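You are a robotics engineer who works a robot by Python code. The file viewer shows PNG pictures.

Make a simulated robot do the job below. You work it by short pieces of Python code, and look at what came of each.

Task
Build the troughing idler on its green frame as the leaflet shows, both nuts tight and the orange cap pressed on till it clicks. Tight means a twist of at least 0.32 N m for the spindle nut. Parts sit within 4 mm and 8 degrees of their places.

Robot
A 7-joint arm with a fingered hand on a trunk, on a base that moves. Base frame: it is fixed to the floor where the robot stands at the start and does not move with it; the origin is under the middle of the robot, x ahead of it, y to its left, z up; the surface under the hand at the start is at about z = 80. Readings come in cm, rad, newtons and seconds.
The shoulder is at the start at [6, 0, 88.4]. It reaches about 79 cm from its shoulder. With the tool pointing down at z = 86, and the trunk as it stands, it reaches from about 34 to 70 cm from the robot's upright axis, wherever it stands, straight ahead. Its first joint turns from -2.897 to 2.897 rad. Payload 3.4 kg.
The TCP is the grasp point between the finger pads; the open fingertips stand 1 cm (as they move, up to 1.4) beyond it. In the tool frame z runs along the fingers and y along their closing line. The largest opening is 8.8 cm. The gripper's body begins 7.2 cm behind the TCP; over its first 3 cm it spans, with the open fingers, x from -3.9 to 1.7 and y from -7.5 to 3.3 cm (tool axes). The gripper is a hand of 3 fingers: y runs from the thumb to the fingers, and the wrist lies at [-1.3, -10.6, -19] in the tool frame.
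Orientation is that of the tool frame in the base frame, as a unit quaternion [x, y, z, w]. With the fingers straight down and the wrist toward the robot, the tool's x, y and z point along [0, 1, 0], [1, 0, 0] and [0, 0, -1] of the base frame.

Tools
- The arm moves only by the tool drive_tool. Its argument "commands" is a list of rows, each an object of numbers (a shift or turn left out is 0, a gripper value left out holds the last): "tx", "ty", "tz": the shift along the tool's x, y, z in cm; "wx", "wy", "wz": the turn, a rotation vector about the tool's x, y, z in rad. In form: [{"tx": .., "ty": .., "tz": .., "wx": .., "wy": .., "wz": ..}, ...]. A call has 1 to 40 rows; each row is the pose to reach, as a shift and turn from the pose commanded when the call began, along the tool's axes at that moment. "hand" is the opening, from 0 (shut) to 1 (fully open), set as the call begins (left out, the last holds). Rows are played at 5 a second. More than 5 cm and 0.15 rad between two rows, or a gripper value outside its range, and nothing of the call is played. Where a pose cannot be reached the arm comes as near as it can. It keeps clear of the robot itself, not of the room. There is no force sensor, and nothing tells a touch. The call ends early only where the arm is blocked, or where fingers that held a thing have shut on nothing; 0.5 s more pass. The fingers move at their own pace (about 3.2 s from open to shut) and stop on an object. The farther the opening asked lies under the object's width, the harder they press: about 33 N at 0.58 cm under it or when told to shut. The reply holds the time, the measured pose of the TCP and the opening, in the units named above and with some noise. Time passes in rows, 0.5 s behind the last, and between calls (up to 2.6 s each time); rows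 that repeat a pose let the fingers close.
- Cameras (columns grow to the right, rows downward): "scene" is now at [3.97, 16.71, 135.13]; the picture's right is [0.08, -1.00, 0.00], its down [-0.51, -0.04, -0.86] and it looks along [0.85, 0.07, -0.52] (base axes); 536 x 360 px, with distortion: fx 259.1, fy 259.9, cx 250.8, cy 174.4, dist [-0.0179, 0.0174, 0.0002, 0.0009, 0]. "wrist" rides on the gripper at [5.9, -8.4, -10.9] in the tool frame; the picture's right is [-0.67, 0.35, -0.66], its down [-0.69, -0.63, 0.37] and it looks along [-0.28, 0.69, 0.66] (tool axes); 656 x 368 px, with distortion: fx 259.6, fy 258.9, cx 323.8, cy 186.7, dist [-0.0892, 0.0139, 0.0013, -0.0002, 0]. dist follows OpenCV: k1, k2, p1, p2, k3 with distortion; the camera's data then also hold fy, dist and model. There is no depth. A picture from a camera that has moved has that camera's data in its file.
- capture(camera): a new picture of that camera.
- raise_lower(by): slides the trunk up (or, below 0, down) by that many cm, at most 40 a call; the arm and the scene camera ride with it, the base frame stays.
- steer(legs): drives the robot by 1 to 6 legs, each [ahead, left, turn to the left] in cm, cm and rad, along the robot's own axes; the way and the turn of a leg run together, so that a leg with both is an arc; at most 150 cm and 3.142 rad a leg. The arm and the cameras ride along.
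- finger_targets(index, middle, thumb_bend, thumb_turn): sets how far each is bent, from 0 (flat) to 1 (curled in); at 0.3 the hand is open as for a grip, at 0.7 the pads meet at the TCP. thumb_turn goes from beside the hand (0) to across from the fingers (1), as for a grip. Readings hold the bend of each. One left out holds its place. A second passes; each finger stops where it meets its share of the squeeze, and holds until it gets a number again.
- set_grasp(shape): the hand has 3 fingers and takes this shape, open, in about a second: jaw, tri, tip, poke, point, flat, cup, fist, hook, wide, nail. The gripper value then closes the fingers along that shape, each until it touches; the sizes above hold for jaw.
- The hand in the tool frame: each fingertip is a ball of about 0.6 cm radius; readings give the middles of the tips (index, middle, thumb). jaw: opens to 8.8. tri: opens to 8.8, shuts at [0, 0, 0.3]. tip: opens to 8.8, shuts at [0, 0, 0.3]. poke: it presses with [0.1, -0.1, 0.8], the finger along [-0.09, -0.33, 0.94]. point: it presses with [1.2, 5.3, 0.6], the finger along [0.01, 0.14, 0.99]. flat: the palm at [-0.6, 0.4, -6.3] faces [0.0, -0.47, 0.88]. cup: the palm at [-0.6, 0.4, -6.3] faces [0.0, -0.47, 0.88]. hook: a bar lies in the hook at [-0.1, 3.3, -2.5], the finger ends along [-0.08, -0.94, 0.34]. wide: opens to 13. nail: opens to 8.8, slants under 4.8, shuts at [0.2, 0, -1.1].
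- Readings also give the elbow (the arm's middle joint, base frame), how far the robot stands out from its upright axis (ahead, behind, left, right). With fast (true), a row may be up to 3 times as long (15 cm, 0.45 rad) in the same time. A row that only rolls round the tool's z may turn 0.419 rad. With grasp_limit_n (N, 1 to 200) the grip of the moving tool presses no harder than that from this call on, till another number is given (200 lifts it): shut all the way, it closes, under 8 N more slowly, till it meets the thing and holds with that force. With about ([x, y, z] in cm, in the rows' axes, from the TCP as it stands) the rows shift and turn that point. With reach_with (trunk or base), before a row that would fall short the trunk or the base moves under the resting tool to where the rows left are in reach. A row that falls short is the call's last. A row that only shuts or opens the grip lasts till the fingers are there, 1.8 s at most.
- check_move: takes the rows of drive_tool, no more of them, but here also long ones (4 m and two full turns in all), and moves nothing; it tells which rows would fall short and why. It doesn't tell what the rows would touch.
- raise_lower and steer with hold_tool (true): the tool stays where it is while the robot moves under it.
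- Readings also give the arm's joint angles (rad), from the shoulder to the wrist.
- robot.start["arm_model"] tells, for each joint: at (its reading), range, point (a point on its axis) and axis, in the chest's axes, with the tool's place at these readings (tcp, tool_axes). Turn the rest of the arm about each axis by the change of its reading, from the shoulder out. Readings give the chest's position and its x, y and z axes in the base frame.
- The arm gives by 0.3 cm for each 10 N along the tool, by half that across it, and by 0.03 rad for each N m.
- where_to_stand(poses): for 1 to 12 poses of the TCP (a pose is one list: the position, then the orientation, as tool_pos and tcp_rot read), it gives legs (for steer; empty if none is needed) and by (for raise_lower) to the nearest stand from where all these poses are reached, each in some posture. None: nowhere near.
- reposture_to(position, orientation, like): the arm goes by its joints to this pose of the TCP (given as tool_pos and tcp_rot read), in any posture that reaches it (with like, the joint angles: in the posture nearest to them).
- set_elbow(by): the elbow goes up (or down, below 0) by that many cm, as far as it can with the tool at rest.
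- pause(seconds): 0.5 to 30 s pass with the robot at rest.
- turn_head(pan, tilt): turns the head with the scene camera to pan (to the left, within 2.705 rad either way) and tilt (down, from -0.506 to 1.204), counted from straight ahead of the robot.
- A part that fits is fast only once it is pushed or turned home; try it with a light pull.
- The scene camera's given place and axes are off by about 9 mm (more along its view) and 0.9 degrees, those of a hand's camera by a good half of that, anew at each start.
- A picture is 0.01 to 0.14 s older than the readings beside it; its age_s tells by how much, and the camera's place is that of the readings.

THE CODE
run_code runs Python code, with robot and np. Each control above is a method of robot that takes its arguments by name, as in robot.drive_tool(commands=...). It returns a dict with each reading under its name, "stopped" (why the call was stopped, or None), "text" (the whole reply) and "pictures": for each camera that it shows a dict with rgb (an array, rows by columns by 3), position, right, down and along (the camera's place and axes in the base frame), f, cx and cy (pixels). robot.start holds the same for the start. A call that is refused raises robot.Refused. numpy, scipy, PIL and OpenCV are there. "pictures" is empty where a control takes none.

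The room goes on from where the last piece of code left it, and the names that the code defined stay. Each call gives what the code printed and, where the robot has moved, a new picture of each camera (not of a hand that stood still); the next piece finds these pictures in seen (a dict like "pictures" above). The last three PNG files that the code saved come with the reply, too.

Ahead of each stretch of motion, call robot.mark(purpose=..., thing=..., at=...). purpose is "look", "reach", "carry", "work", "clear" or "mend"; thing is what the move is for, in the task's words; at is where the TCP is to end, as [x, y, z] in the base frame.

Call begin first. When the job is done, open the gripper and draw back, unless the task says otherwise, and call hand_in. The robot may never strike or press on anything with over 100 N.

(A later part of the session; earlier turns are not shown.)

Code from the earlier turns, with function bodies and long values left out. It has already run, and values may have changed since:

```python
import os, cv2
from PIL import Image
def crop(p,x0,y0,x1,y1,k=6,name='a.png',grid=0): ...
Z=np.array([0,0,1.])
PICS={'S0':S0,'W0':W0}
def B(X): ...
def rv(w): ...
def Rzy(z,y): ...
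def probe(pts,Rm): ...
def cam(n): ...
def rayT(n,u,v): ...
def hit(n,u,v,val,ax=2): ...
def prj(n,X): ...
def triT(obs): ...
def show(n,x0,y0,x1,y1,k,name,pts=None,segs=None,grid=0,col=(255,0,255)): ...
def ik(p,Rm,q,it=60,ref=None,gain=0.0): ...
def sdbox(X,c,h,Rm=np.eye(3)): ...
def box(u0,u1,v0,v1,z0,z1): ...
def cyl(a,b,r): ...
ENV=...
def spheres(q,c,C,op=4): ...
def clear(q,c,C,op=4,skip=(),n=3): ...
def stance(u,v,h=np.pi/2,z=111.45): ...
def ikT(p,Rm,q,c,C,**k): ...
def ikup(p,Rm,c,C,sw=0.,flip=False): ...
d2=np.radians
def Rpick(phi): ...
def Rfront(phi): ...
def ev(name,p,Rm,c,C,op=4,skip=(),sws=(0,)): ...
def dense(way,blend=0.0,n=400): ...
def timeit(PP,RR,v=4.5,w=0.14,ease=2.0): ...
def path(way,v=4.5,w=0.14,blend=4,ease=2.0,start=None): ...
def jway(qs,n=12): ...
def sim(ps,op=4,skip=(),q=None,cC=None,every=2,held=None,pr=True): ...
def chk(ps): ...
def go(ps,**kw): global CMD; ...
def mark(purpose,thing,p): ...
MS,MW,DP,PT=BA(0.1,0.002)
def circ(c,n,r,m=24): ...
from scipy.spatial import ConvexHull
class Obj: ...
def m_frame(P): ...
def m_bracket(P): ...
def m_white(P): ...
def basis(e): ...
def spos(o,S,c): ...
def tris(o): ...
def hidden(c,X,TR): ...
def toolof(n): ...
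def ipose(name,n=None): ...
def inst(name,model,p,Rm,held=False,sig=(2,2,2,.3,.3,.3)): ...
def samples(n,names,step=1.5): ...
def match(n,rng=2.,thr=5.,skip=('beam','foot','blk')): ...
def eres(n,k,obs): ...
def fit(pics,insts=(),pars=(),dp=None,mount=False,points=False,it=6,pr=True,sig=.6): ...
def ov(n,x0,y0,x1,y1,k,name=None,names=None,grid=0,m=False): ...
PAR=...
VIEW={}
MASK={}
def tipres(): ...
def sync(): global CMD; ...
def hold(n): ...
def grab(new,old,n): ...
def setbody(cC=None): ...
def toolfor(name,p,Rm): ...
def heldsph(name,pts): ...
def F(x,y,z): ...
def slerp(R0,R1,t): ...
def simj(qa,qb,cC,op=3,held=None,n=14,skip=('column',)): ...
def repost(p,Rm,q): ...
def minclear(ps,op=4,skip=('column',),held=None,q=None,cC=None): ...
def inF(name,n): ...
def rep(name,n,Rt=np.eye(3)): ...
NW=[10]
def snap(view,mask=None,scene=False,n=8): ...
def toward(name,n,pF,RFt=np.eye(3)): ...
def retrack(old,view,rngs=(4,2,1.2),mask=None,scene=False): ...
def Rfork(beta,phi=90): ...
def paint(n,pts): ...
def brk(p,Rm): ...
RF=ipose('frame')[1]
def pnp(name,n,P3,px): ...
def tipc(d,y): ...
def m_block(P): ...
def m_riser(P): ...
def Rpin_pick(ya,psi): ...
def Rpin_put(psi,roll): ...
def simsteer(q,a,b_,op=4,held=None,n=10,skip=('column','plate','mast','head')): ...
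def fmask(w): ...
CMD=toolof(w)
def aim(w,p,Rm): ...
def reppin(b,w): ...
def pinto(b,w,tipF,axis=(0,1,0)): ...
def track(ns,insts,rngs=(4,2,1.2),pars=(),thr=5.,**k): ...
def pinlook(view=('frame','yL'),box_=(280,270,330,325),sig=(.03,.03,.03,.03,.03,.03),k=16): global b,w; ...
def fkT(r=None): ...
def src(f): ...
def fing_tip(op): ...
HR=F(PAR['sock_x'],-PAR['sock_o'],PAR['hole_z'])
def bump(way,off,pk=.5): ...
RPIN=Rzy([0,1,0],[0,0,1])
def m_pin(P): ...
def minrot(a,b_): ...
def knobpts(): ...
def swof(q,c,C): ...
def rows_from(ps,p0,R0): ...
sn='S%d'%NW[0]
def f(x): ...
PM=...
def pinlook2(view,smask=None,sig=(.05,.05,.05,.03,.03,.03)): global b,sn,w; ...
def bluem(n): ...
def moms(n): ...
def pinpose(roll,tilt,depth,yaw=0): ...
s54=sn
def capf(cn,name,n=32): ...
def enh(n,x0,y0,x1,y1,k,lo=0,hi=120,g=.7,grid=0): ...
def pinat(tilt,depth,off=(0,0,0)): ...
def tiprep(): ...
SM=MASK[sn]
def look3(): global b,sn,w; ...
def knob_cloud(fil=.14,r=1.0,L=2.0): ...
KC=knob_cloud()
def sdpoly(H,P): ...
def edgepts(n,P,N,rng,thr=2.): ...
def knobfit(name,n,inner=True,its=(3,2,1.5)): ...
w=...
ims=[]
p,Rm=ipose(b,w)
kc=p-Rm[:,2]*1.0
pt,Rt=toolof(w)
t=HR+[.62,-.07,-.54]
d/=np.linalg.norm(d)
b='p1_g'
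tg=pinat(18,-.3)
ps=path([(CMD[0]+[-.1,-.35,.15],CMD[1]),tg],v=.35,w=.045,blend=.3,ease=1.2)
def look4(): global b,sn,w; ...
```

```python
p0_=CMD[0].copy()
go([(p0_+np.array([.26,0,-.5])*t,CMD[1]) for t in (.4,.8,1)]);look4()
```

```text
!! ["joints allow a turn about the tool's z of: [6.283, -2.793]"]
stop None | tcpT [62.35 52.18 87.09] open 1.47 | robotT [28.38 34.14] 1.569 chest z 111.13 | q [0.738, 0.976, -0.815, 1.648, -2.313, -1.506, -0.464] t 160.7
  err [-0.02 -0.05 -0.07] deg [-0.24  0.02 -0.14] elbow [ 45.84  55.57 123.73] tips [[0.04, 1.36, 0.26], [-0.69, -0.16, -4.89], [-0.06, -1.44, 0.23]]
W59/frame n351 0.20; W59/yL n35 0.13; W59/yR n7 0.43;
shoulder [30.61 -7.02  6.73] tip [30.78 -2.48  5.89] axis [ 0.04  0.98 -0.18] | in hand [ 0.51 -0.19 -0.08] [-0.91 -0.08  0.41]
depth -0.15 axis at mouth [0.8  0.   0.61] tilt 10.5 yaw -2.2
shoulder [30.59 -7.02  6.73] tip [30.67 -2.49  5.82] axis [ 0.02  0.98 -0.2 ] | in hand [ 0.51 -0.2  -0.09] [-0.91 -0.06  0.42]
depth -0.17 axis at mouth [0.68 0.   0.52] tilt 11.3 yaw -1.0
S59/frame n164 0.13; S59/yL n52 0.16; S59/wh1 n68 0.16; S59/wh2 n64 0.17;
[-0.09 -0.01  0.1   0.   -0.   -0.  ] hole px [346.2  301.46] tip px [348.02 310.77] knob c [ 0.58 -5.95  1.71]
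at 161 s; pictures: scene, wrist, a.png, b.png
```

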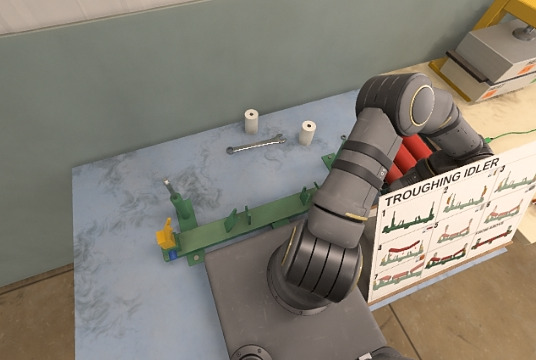

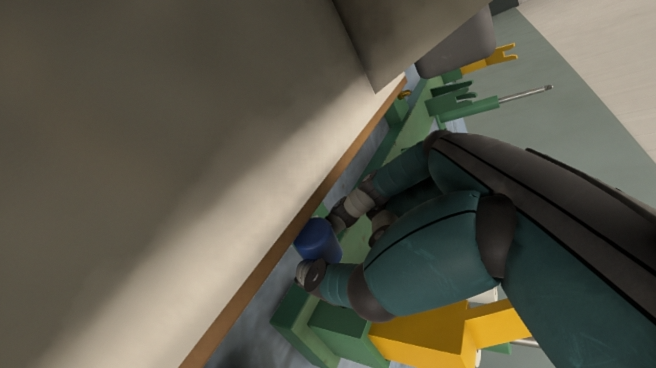

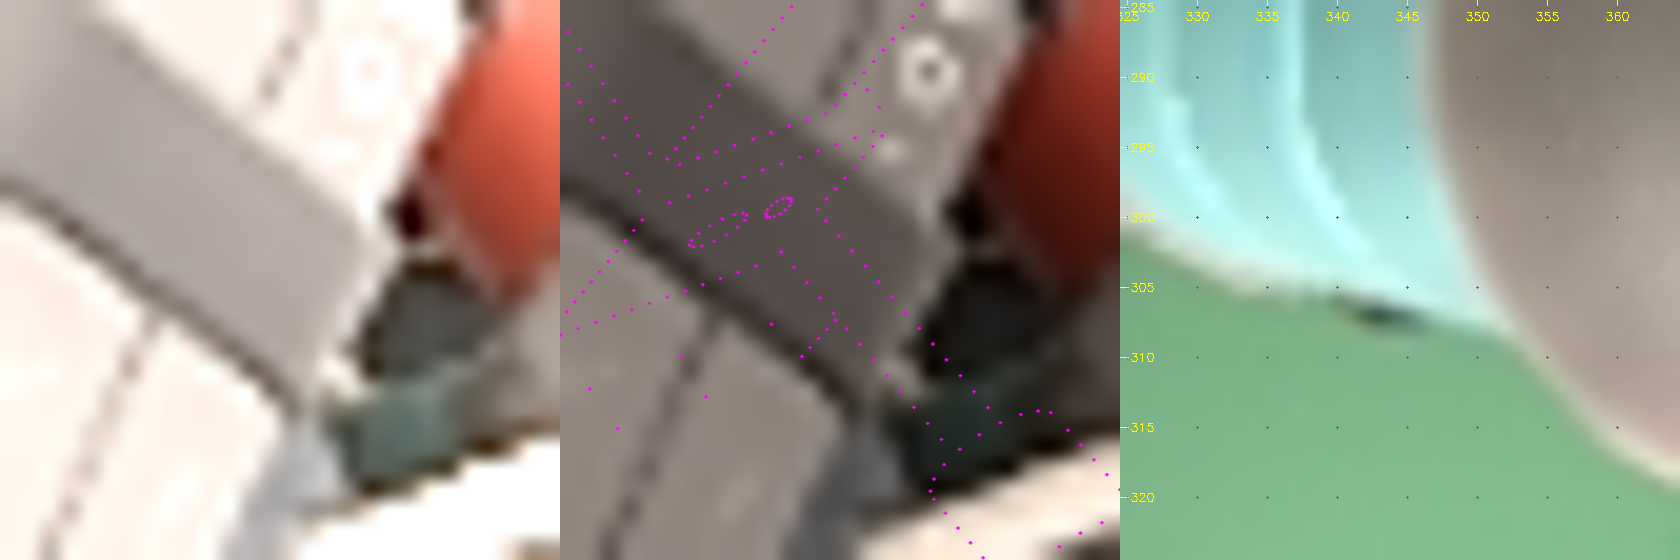

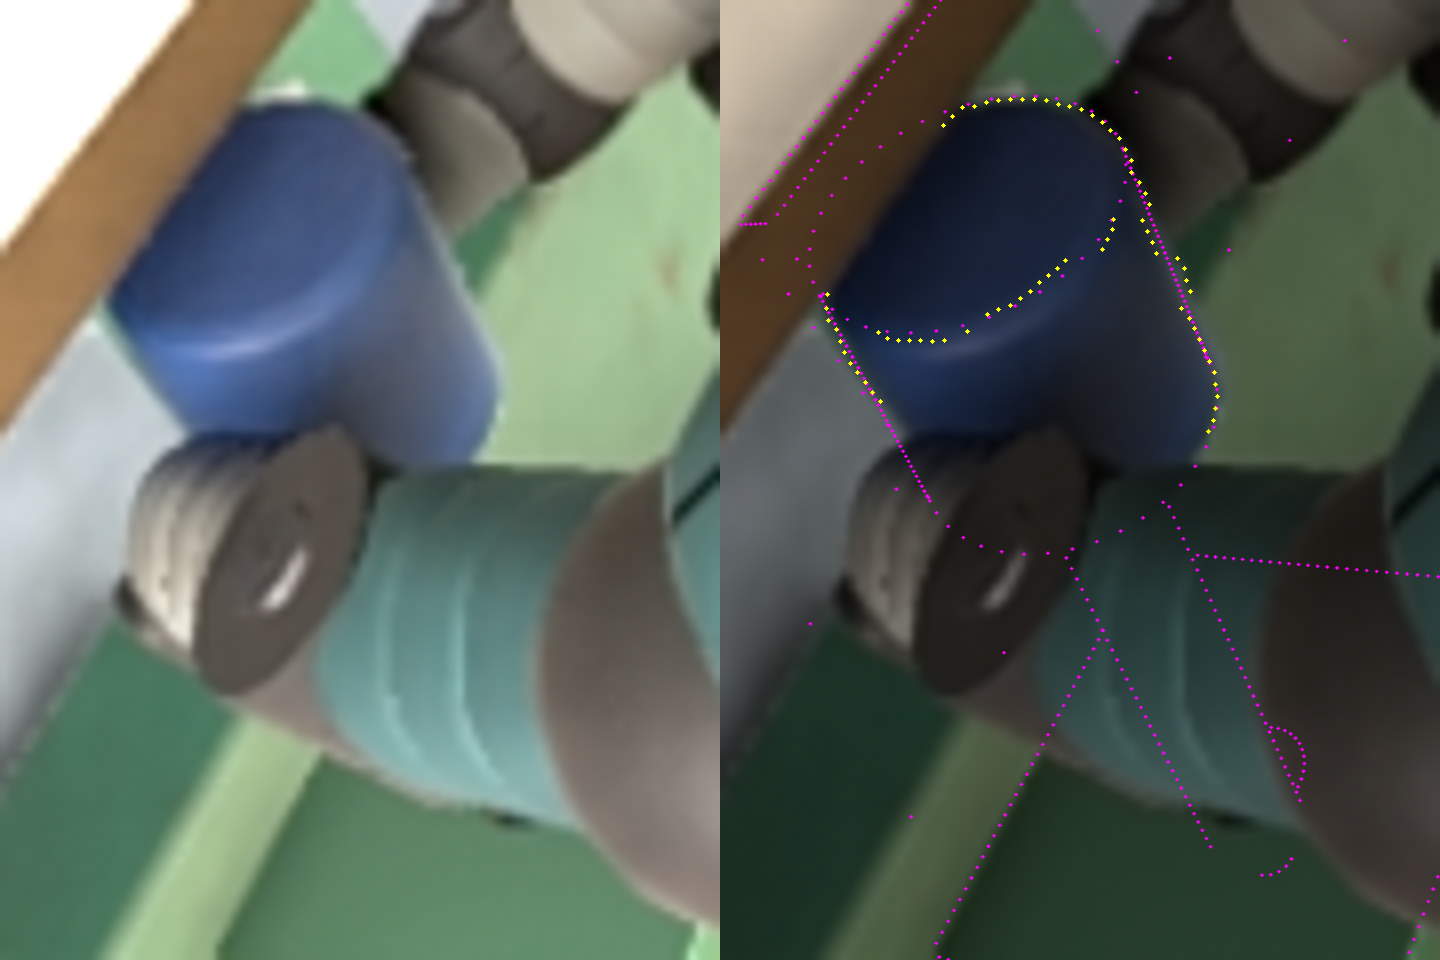

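```python
AXH=np.array([-.882,.025,.47]);AXH/=np.linalg.norm(AXH);SHH=np.array([.375,.015,.16])+1.15*AXH
inst('p1_h','pin',SHH,Rzy(AXH,[0,1,0]),True,sig=(.05,.05,.05,.04,.04,.04));b='p1_h';tiprep();p,Rm=ipose(b,w);print(prj(w,p+Rm[:,2]*4.9));wref=w
mark('work','right blue pin',HR-[0,.8,0])
p0_=CMD[0].copy();dd=np.array([-.07,.5,-.13])
go([(p0_+dd*t,CMD[1]) for t in (.25,.5,.75,1)])
def look5():
    global w
    wp=w;w=snap(['frame','yL','yR'],PM+[[(288,235),(298,218),(318,212),(334,222),(346,252),(340,266),(300,262)]],n=4);capf('wrist',w,16);track([w],[],(3,2,1.2),thr=2.);VIEW[w]+=[b];tiprep();p,Rm=ipose(b,w);print('hole px',prj(w,HR),'knob c',p-Rm[:,2]-HR)
    Image.fromarray(np.hstack([enh(wp,285,205,360,320,7,0,130,.8,10),enh(w,285,205,360,320,7,0,130,.8,10),ov(w,285,205,360,320,7)])).save('a.png')
look5()
```

```text
depth -0.09 axis at mouth [-0.03  0.   -0.06] tilt 14.9 yaw 3.8
[345.24 300.3 ]
!! ["joints allow a turn about the tool's z of: [6.283, -2.793]"]
stop None | tcpT [62.34 52.69 86.94] open 1.59 | robotT [28.38 34.14] 1.569 chest z 111.13 | q [0.733, 0.979, -0.81, 1.641, -2.306, -1.506, -0.454] t 161.9
  err [ 0.04 -0.05 -0.09] deg [-0.18 -0.16  0.1 ] elbow [ 45.98  55.54 124.  ] tips [[0.04, 1.36, 0.26], [-0.69, -0.16, -4.89], [0.16, -1.36, 0.19]]
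W60/frame n371 0.20; W60/yL n39 0.11; W60/yR n5 0.28;
depth 0.41 axis at mouth [ 0.    0.   -0.06] tilt 14.9 yaw 3.9
hole px [344.47 297.24] knob c [ 0.36 -5.29  1.35]
at 162 s; pictures: scene, wrist, a.png
```

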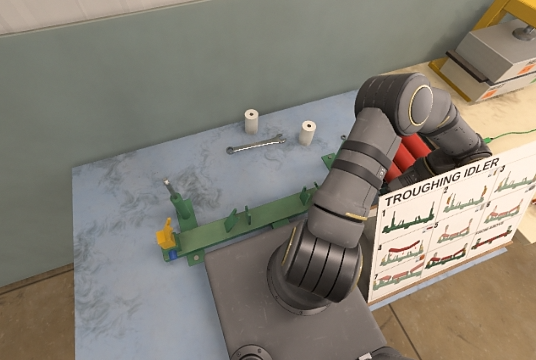

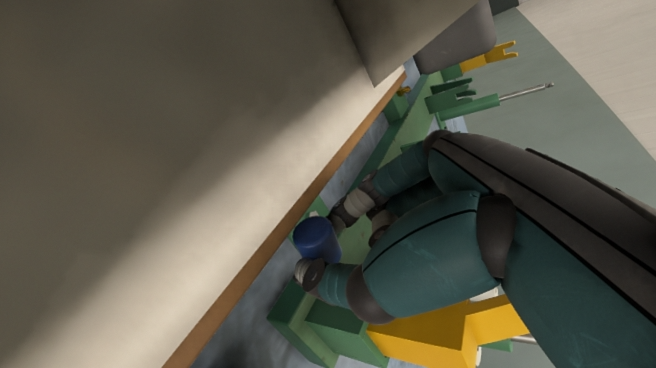

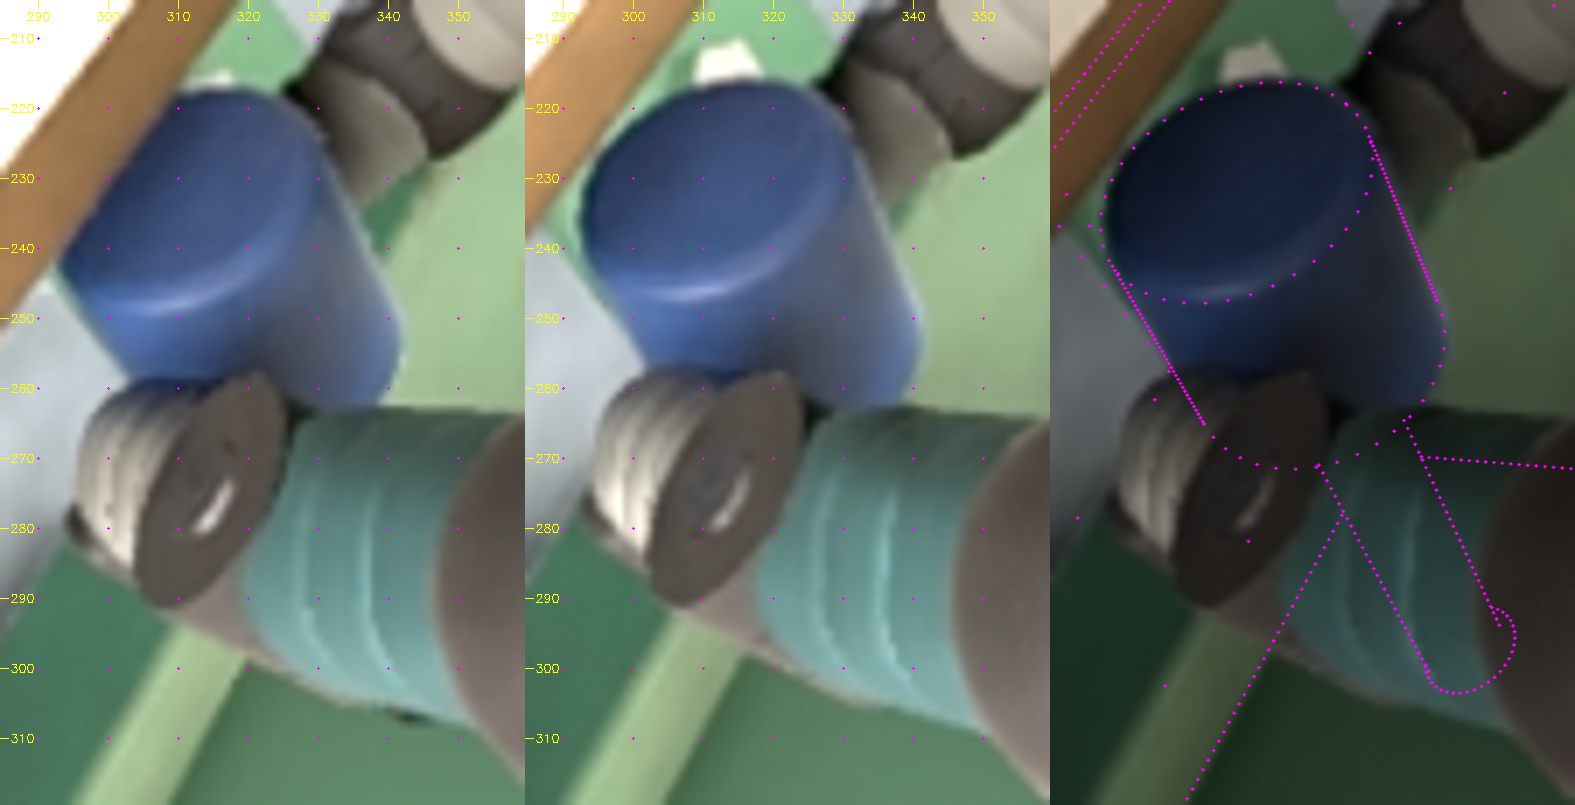

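```python
def pinat(tilt,depth,yaw=0,off=(0,0,0)):
    p,Rm=ipose(b,w);d=Rm[:,2];t=p+d*PAR['p_L2'];a=RF@rv([0,0,d2(yaw)])@rv([-d2(tilt),0,0])@[0,1,0];D=minrot(d,a)
    return HR+a*depth+np.array(off)+D@(CMD[0]-t),D@CMD[1]
ps=[pinat(13.5,.44,3.5,(-.03,0,-.03)),pinat(12,.5,3,(-.07,0,0)),pinat(10.5,.6,2.5,(-.1,0,0)),pinat(9.5,.72,2,(-.1,0,0)),pinat(9,.85,2,(-.1,0,0))]
sim(ps,1.4,('column',),every=2)
go(ps);look5()
```

```text
0 [62.23 52.72 86.94] [ 0.74  0.97 -0.81  1.66 -2.3  -1.5  -0.48] e0.0 dq0.02 [(0.8, 'riser', 'fing'), (1.7, 'leaf', 'hand0')] 
1 [62.14 52.73 86.82] [ 0.76  0.96 -0.8   1.67 -2.28 -1.5  -0.5 ] e0.0 dq0.02 [(0.8, 'riser', 'fing'), (1.3, 'leaf', 'hand0')] 
2 [62.06 52.79 86.68] [ 0.77  0.96 -0.79  1.68 -2.26 -1.5  -0.52] e0.0 dq0.02 [(0.6, 'riser', 'fing'), (0.9, 'leaf', 'hand0')] 
3 [62.02 52.88 86.57] [ 0.78  0.96 -0.78  1.69 -2.25 -1.49 -0.53] e0.0 dq0.01 [(0.6, 'riser', 'fing'), (0.8, 'leaf', 'hand0')] 
4 [62.01 53.   86.51] [ 0.78  0.96 -0.78  1.69 -2.25 -1.49 -0.53] e0.0 dq0.01 [(0.6, 'riser', 'fing'), (0.8, 'leaf', 'hand0')] 
!! ["joints allow a turn about the tool's z of: [6.283, -2.618]"]
stop None | tcpT [61.98 52.81 86.58] open 1.51 | robotT [28.38 34.14] 1.569 chest z 111.13 | q [0.785, 0.963, -0.777, 1.686, -2.243, -1.494, -0.534] t 163.4
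  err [-0.03 -0.19  0.07] deg [-0.03  0.06 -0.22] elbow [ 46.21  54.59 124.07] tips [[0.04, 1.36, 0.26], [-0.69, -0.16, -4.89], [0.06, -1.49, 0.18]]
W61/frame n423 0.18; W61/yL n35 0.10; W61/yR n11 0.49;
depth 0.80 axis at mouth [-0.17  0.    0.05] tilt 8.9 yaw 1.8
hole px [340.42 296.41] knob c [-0.01 -5.04  0.84]
at 163 s; pictures: scene, wrist, a.png
```

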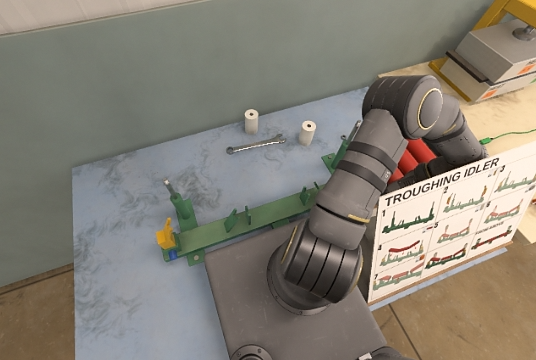

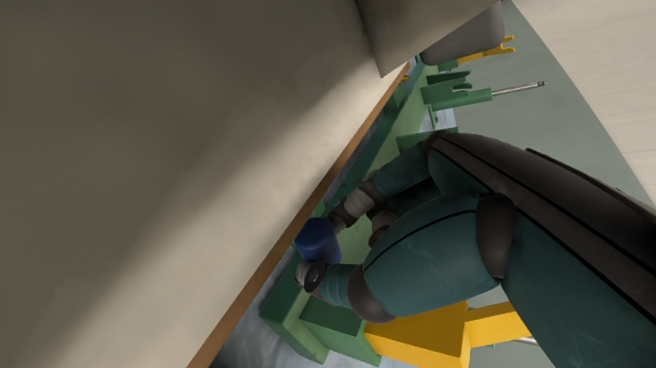

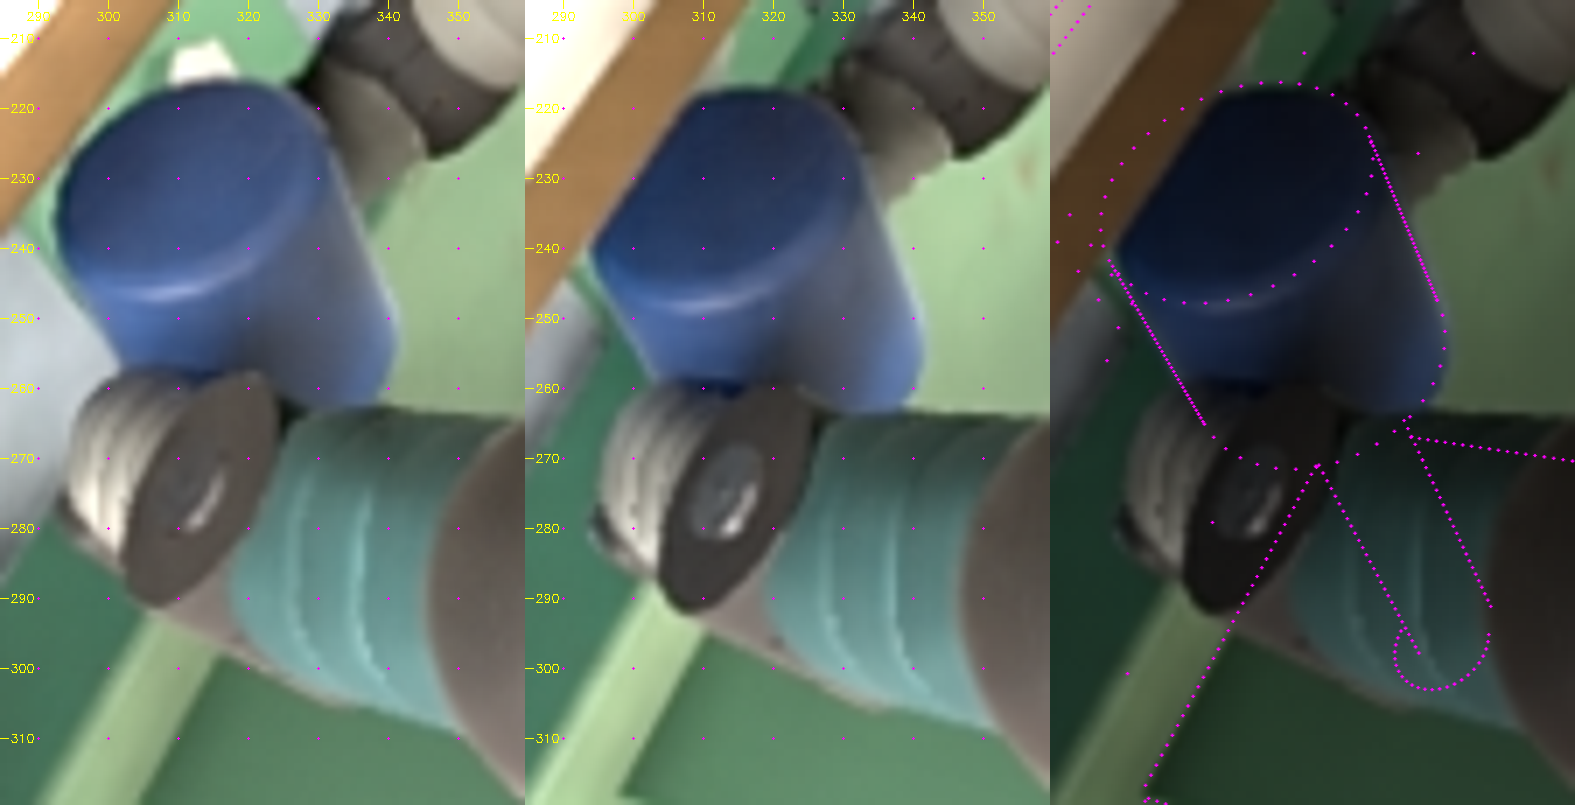

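```python
ps=[pinat(*a,off=(-.05,0,0)) for a in ((7.5,1.0,1.5),(6,1.25,1.5),(4.7,1.5,1.2),(3.6,1.8,1),(2.7,2.1,1),(2,2.45,.7),(1.3,2.8,.5),(.7,3.15,.3))]
sim(ps,1.4,('column',),every=1)
go(ps);look5()
```

```text
0 [62.1  53.17 86.32] [ 0.8   0.96 -0.77  1.69 -2.23 -1.5  -0.55] e0.0 dq0.02 [(0.5, 'riser', 'fing'), (0.6, 'leaf', 'hand0')] 
1 [62.1  53.39 86.17] [ 0.81  0.96 -0.76  1.69 -2.22 -1.5  -0.57] e0.0 dq0.02 [(0.5, 'leaf', 'hand0'), (0.6, 'riser', 'fing')] 
2 [62.07 53.62 86.06] [ 0.82  0.96 -0.75  1.69 -2.2  -1.5  -0.59] e0.0 dq0.01 [(0.5, 'leaf', 'hand0'), (0.6, 'sup', 'hand0')] 
3 [62.05 53.9  85.96] [ 0.83  0.96 -0.74  1.69 -2.19 -1.5  -0.6 ] e0.0 dq0.01 [(0.5, 'leaf', 'hand0'), (0.6, 'sup', 'hand0')] 
4 [62.05 54.19 85.89] [ 0.83  0.97 -0.73  1.69 -2.18 -1.5  -0.6 ] e0.0 dq0.01 [(0.5, 'sup', 'hand0'), (0.6, 'leaf', 'hand0')] 
5 [62.02 54.53 85.83] [ 0.84  0.96 -0.72  1.69 -2.17 -1.5  -0.61] e0.0 dq0.01 [(0.6, 'sup', 'hand0'), (0.7, 'leaf', 'hand0')] 
6 [62.01 54.88 85.79] [ 0.84  0.96 -0.72  1.69 -2.16 -1.5  -0.61] e0.0 dq0.01 [(0.7, 'sup', 'hand0'), (0.8, 'leaf', 'hand0')] 
7 [62.   55.22 85.75] [ 0.84  0.96 -0.71  1.69 -2.15 -1.5  -0.61] e0.0 dq0.01 [(0.7, 'sup', 'hand0'), (1.0, 'leaf', 'hand0')] 
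!! ["joints allow a turn about the tool's z of: [6.283, -2.618]"]
stop None | tcpT [61.8  55.16 85.6 ] open 1.56 | robotT [28.38 34.14] 1.569 chest z 111.13 | q [0.846, 0.974, -0.707, 1.684, -2.147, -1.499, -0.606] t 165.6
  err [-0.2  -0.06 -0.15] deg [-0.13  0.26 -0.23] elbow [ 47.3   54.1  123.73] tips [[0.04, 1.36, 0.26], [-0.69, -0.16, -4.89], [-0.03, -1.37, 0.23]]
W62/frame n548 0.18; W62/yL n38 0.13; W62/yR n5 0.65;
depth 3.22 axis at mouth [-0.04  0.   -0.02] tilt 0.8 yaw 0.3
hole px [331.65 273.73] knob c [-0.03 -2.68  0.01]
at 166 s; pictures: scene, wrist, a.png
```

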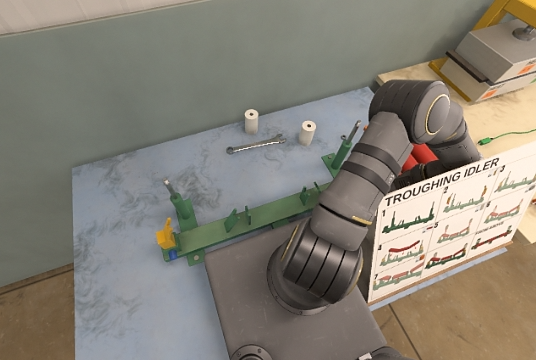

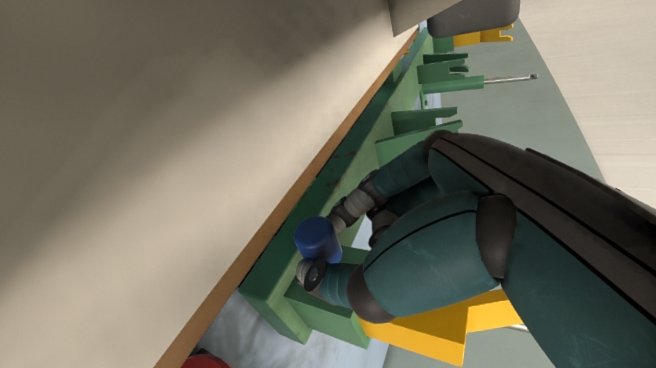

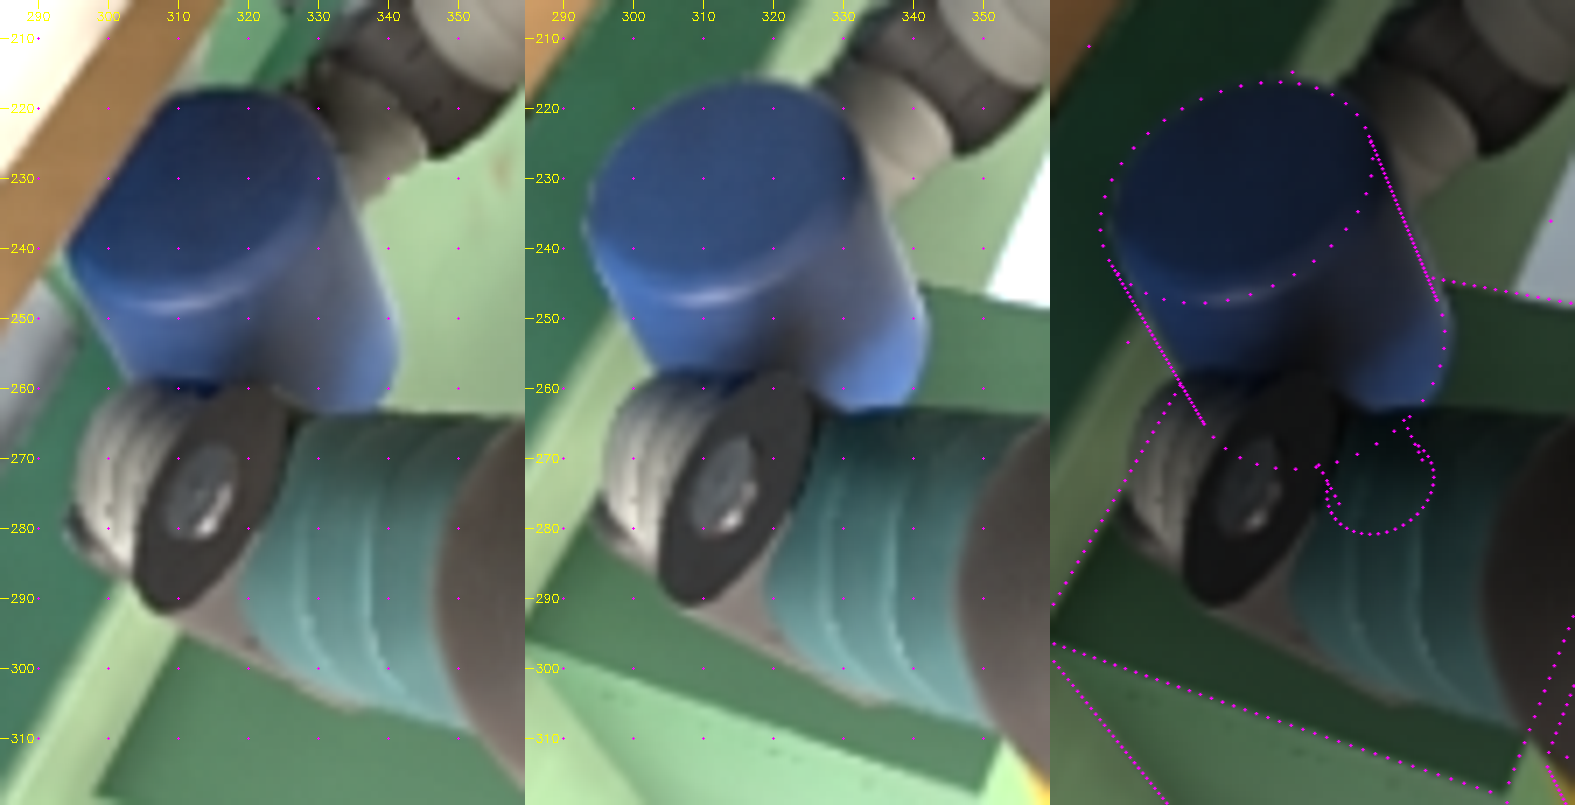

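```python
ps=[pinat(*a) for a in ((0,3.5),(0,3.8),(-.5,4.15),(-1,4.5),(-1.5,4.8),(-2,5.05),(-2,5.25))]
sim(ps,1.4,('column',),every=3)
go(ps,grasp_limit_n=10);look5();E,E2,e=knobfit(b,w);reppin(b,w)
```

```text
0 [62.03 55.49 85.74] [ 0.85  0.96 -0.7   1.69 -2.14 -1.5  -0.61] e0.0 dq0.01 [(0.7, 'sup', 'hand0'), (1.0, 'leaf', 'hand0')] 
1 [62.03 55.79 85.74] [ 0.84  0.96 -0.7   1.69 -2.14 -1.5  -0.61] e0.0 dq0.01 [(0.9, 'sockR', 'fing'), (0.9, 'sup', 'hand0')] 
2 [62.03 56.14 85.73] [ 0.84  0.96 -0.7   1.69 -2.13 -1.5  -0.61] e0.0 dq0.01 [(0.6, 'sockR', 'fing'), (1.0, 'sup', 'hand0')] 
3 [62.03 56.48 85.72] [ 0.84  0.97 -0.69  1.69 -2.12 -1.5  -0.61] e0.0 dq0.01 [(0.3, 'sockR', 'fing'), (0.7, 'yR', 'fing')] 
4 [62.03 56.78 85.72] [ 0.84  0.97 -0.69  1.68 -2.12 -1.5  -0.61] e0.0 dq0.01 [(0.2, 'sockR', 'fing'), (0.5, 'yR', 'fing')] 
5 [62.03 57.02 85.72] [ 0.84  0.97 -0.68  1.68 -2.11 -1.5  -0.61] e0.0 dq0.01 [(-0.0, 'sockR', 'tip'), (0.3, 'yR', 'fing')] 
6 [62.03 57.22 85.73] [ 0.84  0.97 -0.68  1.68 -2.11 -1.5  -0.61] e0.0 dq0.00 [(-0.2, 'sockR', 'tip'), (0.2, 'yR', 'fing')] 
!! ["joints allow a turn about the tool's z of: [6.283, -2.618]"]
stop None | tcpT [61.89 56.91 85.61] open 1.54 | robotT [28.38 34.14] 1.569 chest z 111.13 | q [0.846, 0.972, -0.679, 1.679, -2.108, -1.496, -0.611] t 167.1
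  err [-0.14 -0.32 -0.12] deg [-0.12 -0.12 -0.18] elbow [ 46.97  53.9  123.77] tips [[0.1, 1.37, 0.3], [-0.69, -0.16, -4.89], [0.07, -1.45, 0.18]]
W63/frame n589 0.16; W63/yL n65 0.15; W63/yR n4 0.79;
depth 4.99 axis at mouth [0.02 0.   0.01] tilt -1.9 yaw -0.1
hole px [322.44 254.1 ] knob c [ 0.02 -0.91 -0.02]
shoulder [30.01 -2.15  5.25] tip [29.85  2.47  5.14] axis [-0.03  1.   -0.02] | in hand [ 0.49 -0.04 -0.  ] [-0.85  0.07  0.52]
at 167 s; pictures: scene, wrist, a.png
```

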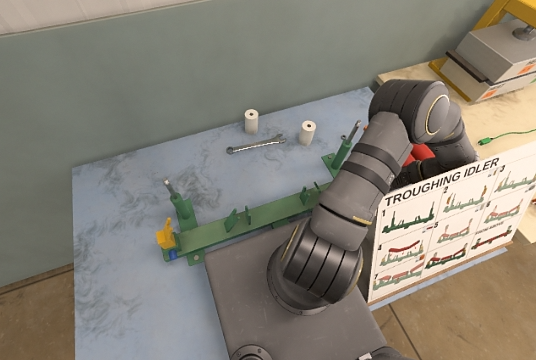

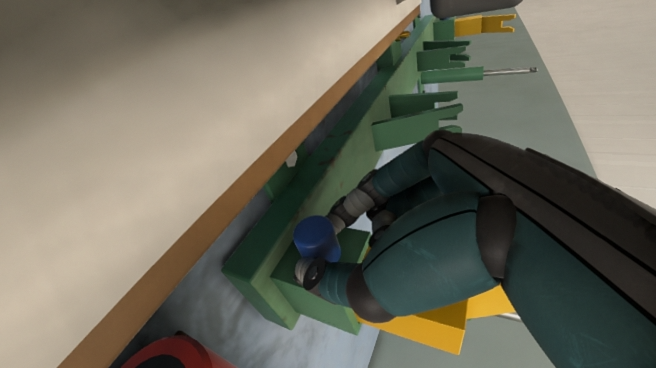

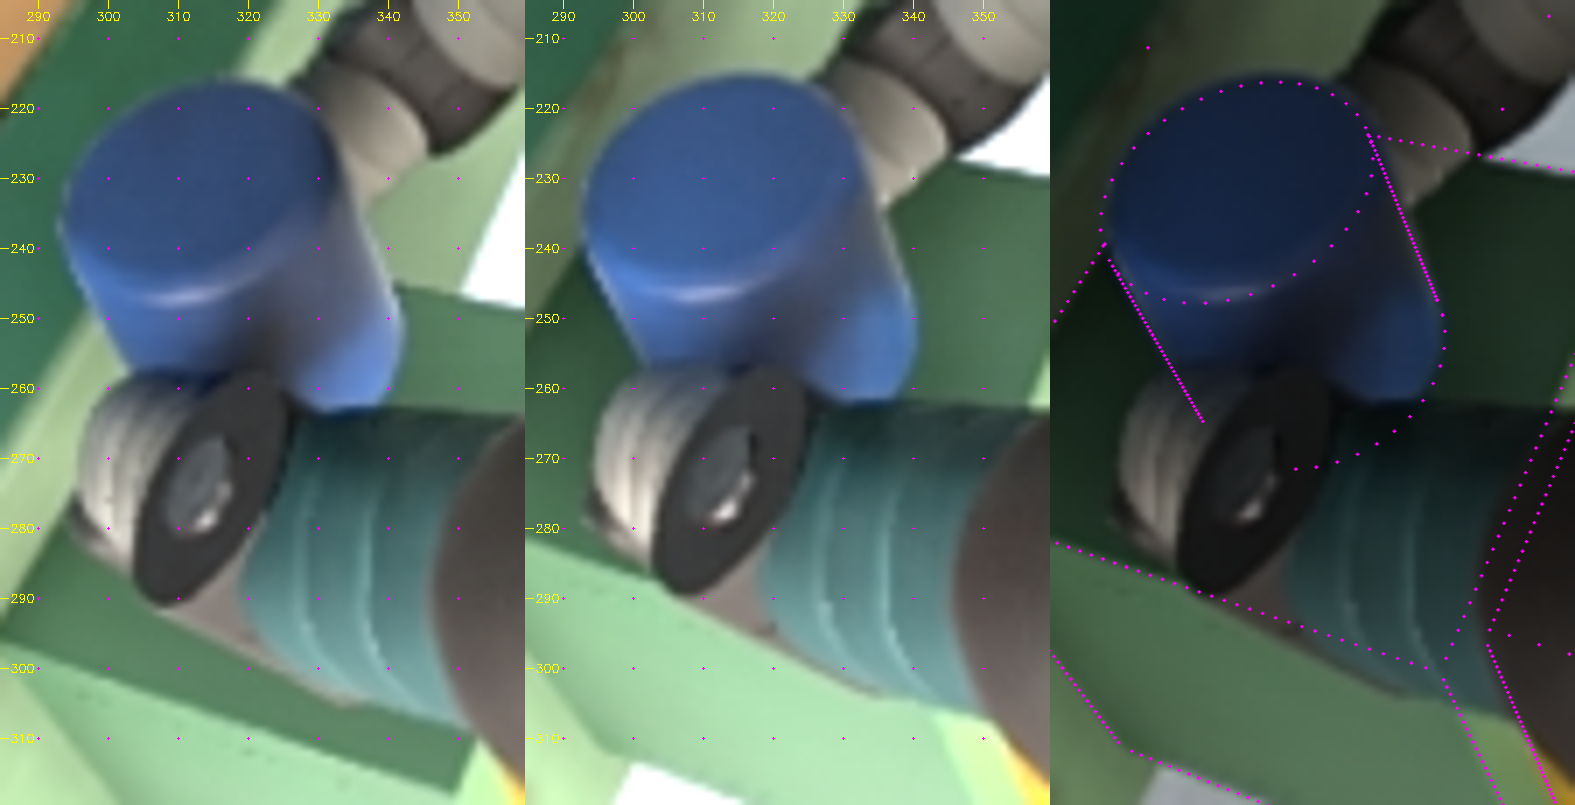

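```python
mark('clear','right blue pin',[56,53,92])
go([(CMD[0]+[0,-.25,0],CMD[1])]*5,hand=.4)
w=snap(['frame','yL','yR']);inst('pinR','pin',HR,RPIN,False,sig=(.05,1,.05,.02,.02,.02));VIEW[w]+=['pinR'];track([w],['pinR'],(4,2,1.2),thr=2.);print(inF('pinR',w)[0])
ENV['pinR']=cyl(HR,HR-[0,2,0],1.0)
ov(w,240,170,420,350,5,'a.png',m=True)
crop(PICS[s54],350,110,455,200,12,'b.png',10)
vis=[]
for n in PICS:
    try:
        cc,Rm=cam(n);X=np.array([77.5,64,84.]);Xc=(X-cc)@Rm;a=prj(n,X);h_,w_=PICS[n]['rgb'].shape[:2]
        if Xc[2]>5 and abs(Xc[0]/Xc[2])<1.5 and 20<a[0]<w_-20 and 20<a[1]<h_-20: vis.append((n,a.astype(int),round(np.linalg.norm(Xc))))
    except Exception as e: pass
tiles=[]
for n,a,d in vis:
    r_=int(260*16/d);im=np.pad(PICS[n]['rgb'],((300,300),(300,300),(0,0)))[300+a[1]-r_:300+a[1]+r_,300+a[0]-r_:300+a[0]+r_];im=cv2.resize(im,(160,160));cv2.putText(im,n,(3,14),0,.5,(255,255,0),1);tiles.append(im)
while len(tiles)%10: tiles.append(tiles[0]*0)
Image.fromarray(np.vstack([np.hstack(tiles[i:i+10]) for i in range(0,len(tiles),10)])).save('c.png')
```

```text
!! ["joints allow a turn about the tool's z of: [6.283, -2.618]"]
stop None | tcpT [62.   56.96 85.63] open 3.59 | robotT [28.39 34.15] 1.569 chest z 111.13 | q [0.848, 0.97, -0.679, 1.681, -2.108, -1.496, -0.613] t 168.7
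  err [-0.03 -0.02 -0.1 ] deg [-0.   -0.14 -0.29] elbow [ 47.2   53.81 123.86] tips [[0.0, 2.4, 0.27], [-0.72, -0.31, -3.97], [0.02, -2.4, 0.25]]
W64/frame n476 0.17; W64/yL n61 0.18; W64/pinR n69 0.26;
pinR [62.01 57.54 85.11] rot [ 1.06 -0.    1.34] sd [0.02 0.04 0.03 0.56 1.15 0.41]
[30.03 -2.17  5.1 ]
at 169 s; pictures: scene, wrist, a.png, b.png, c.png
```

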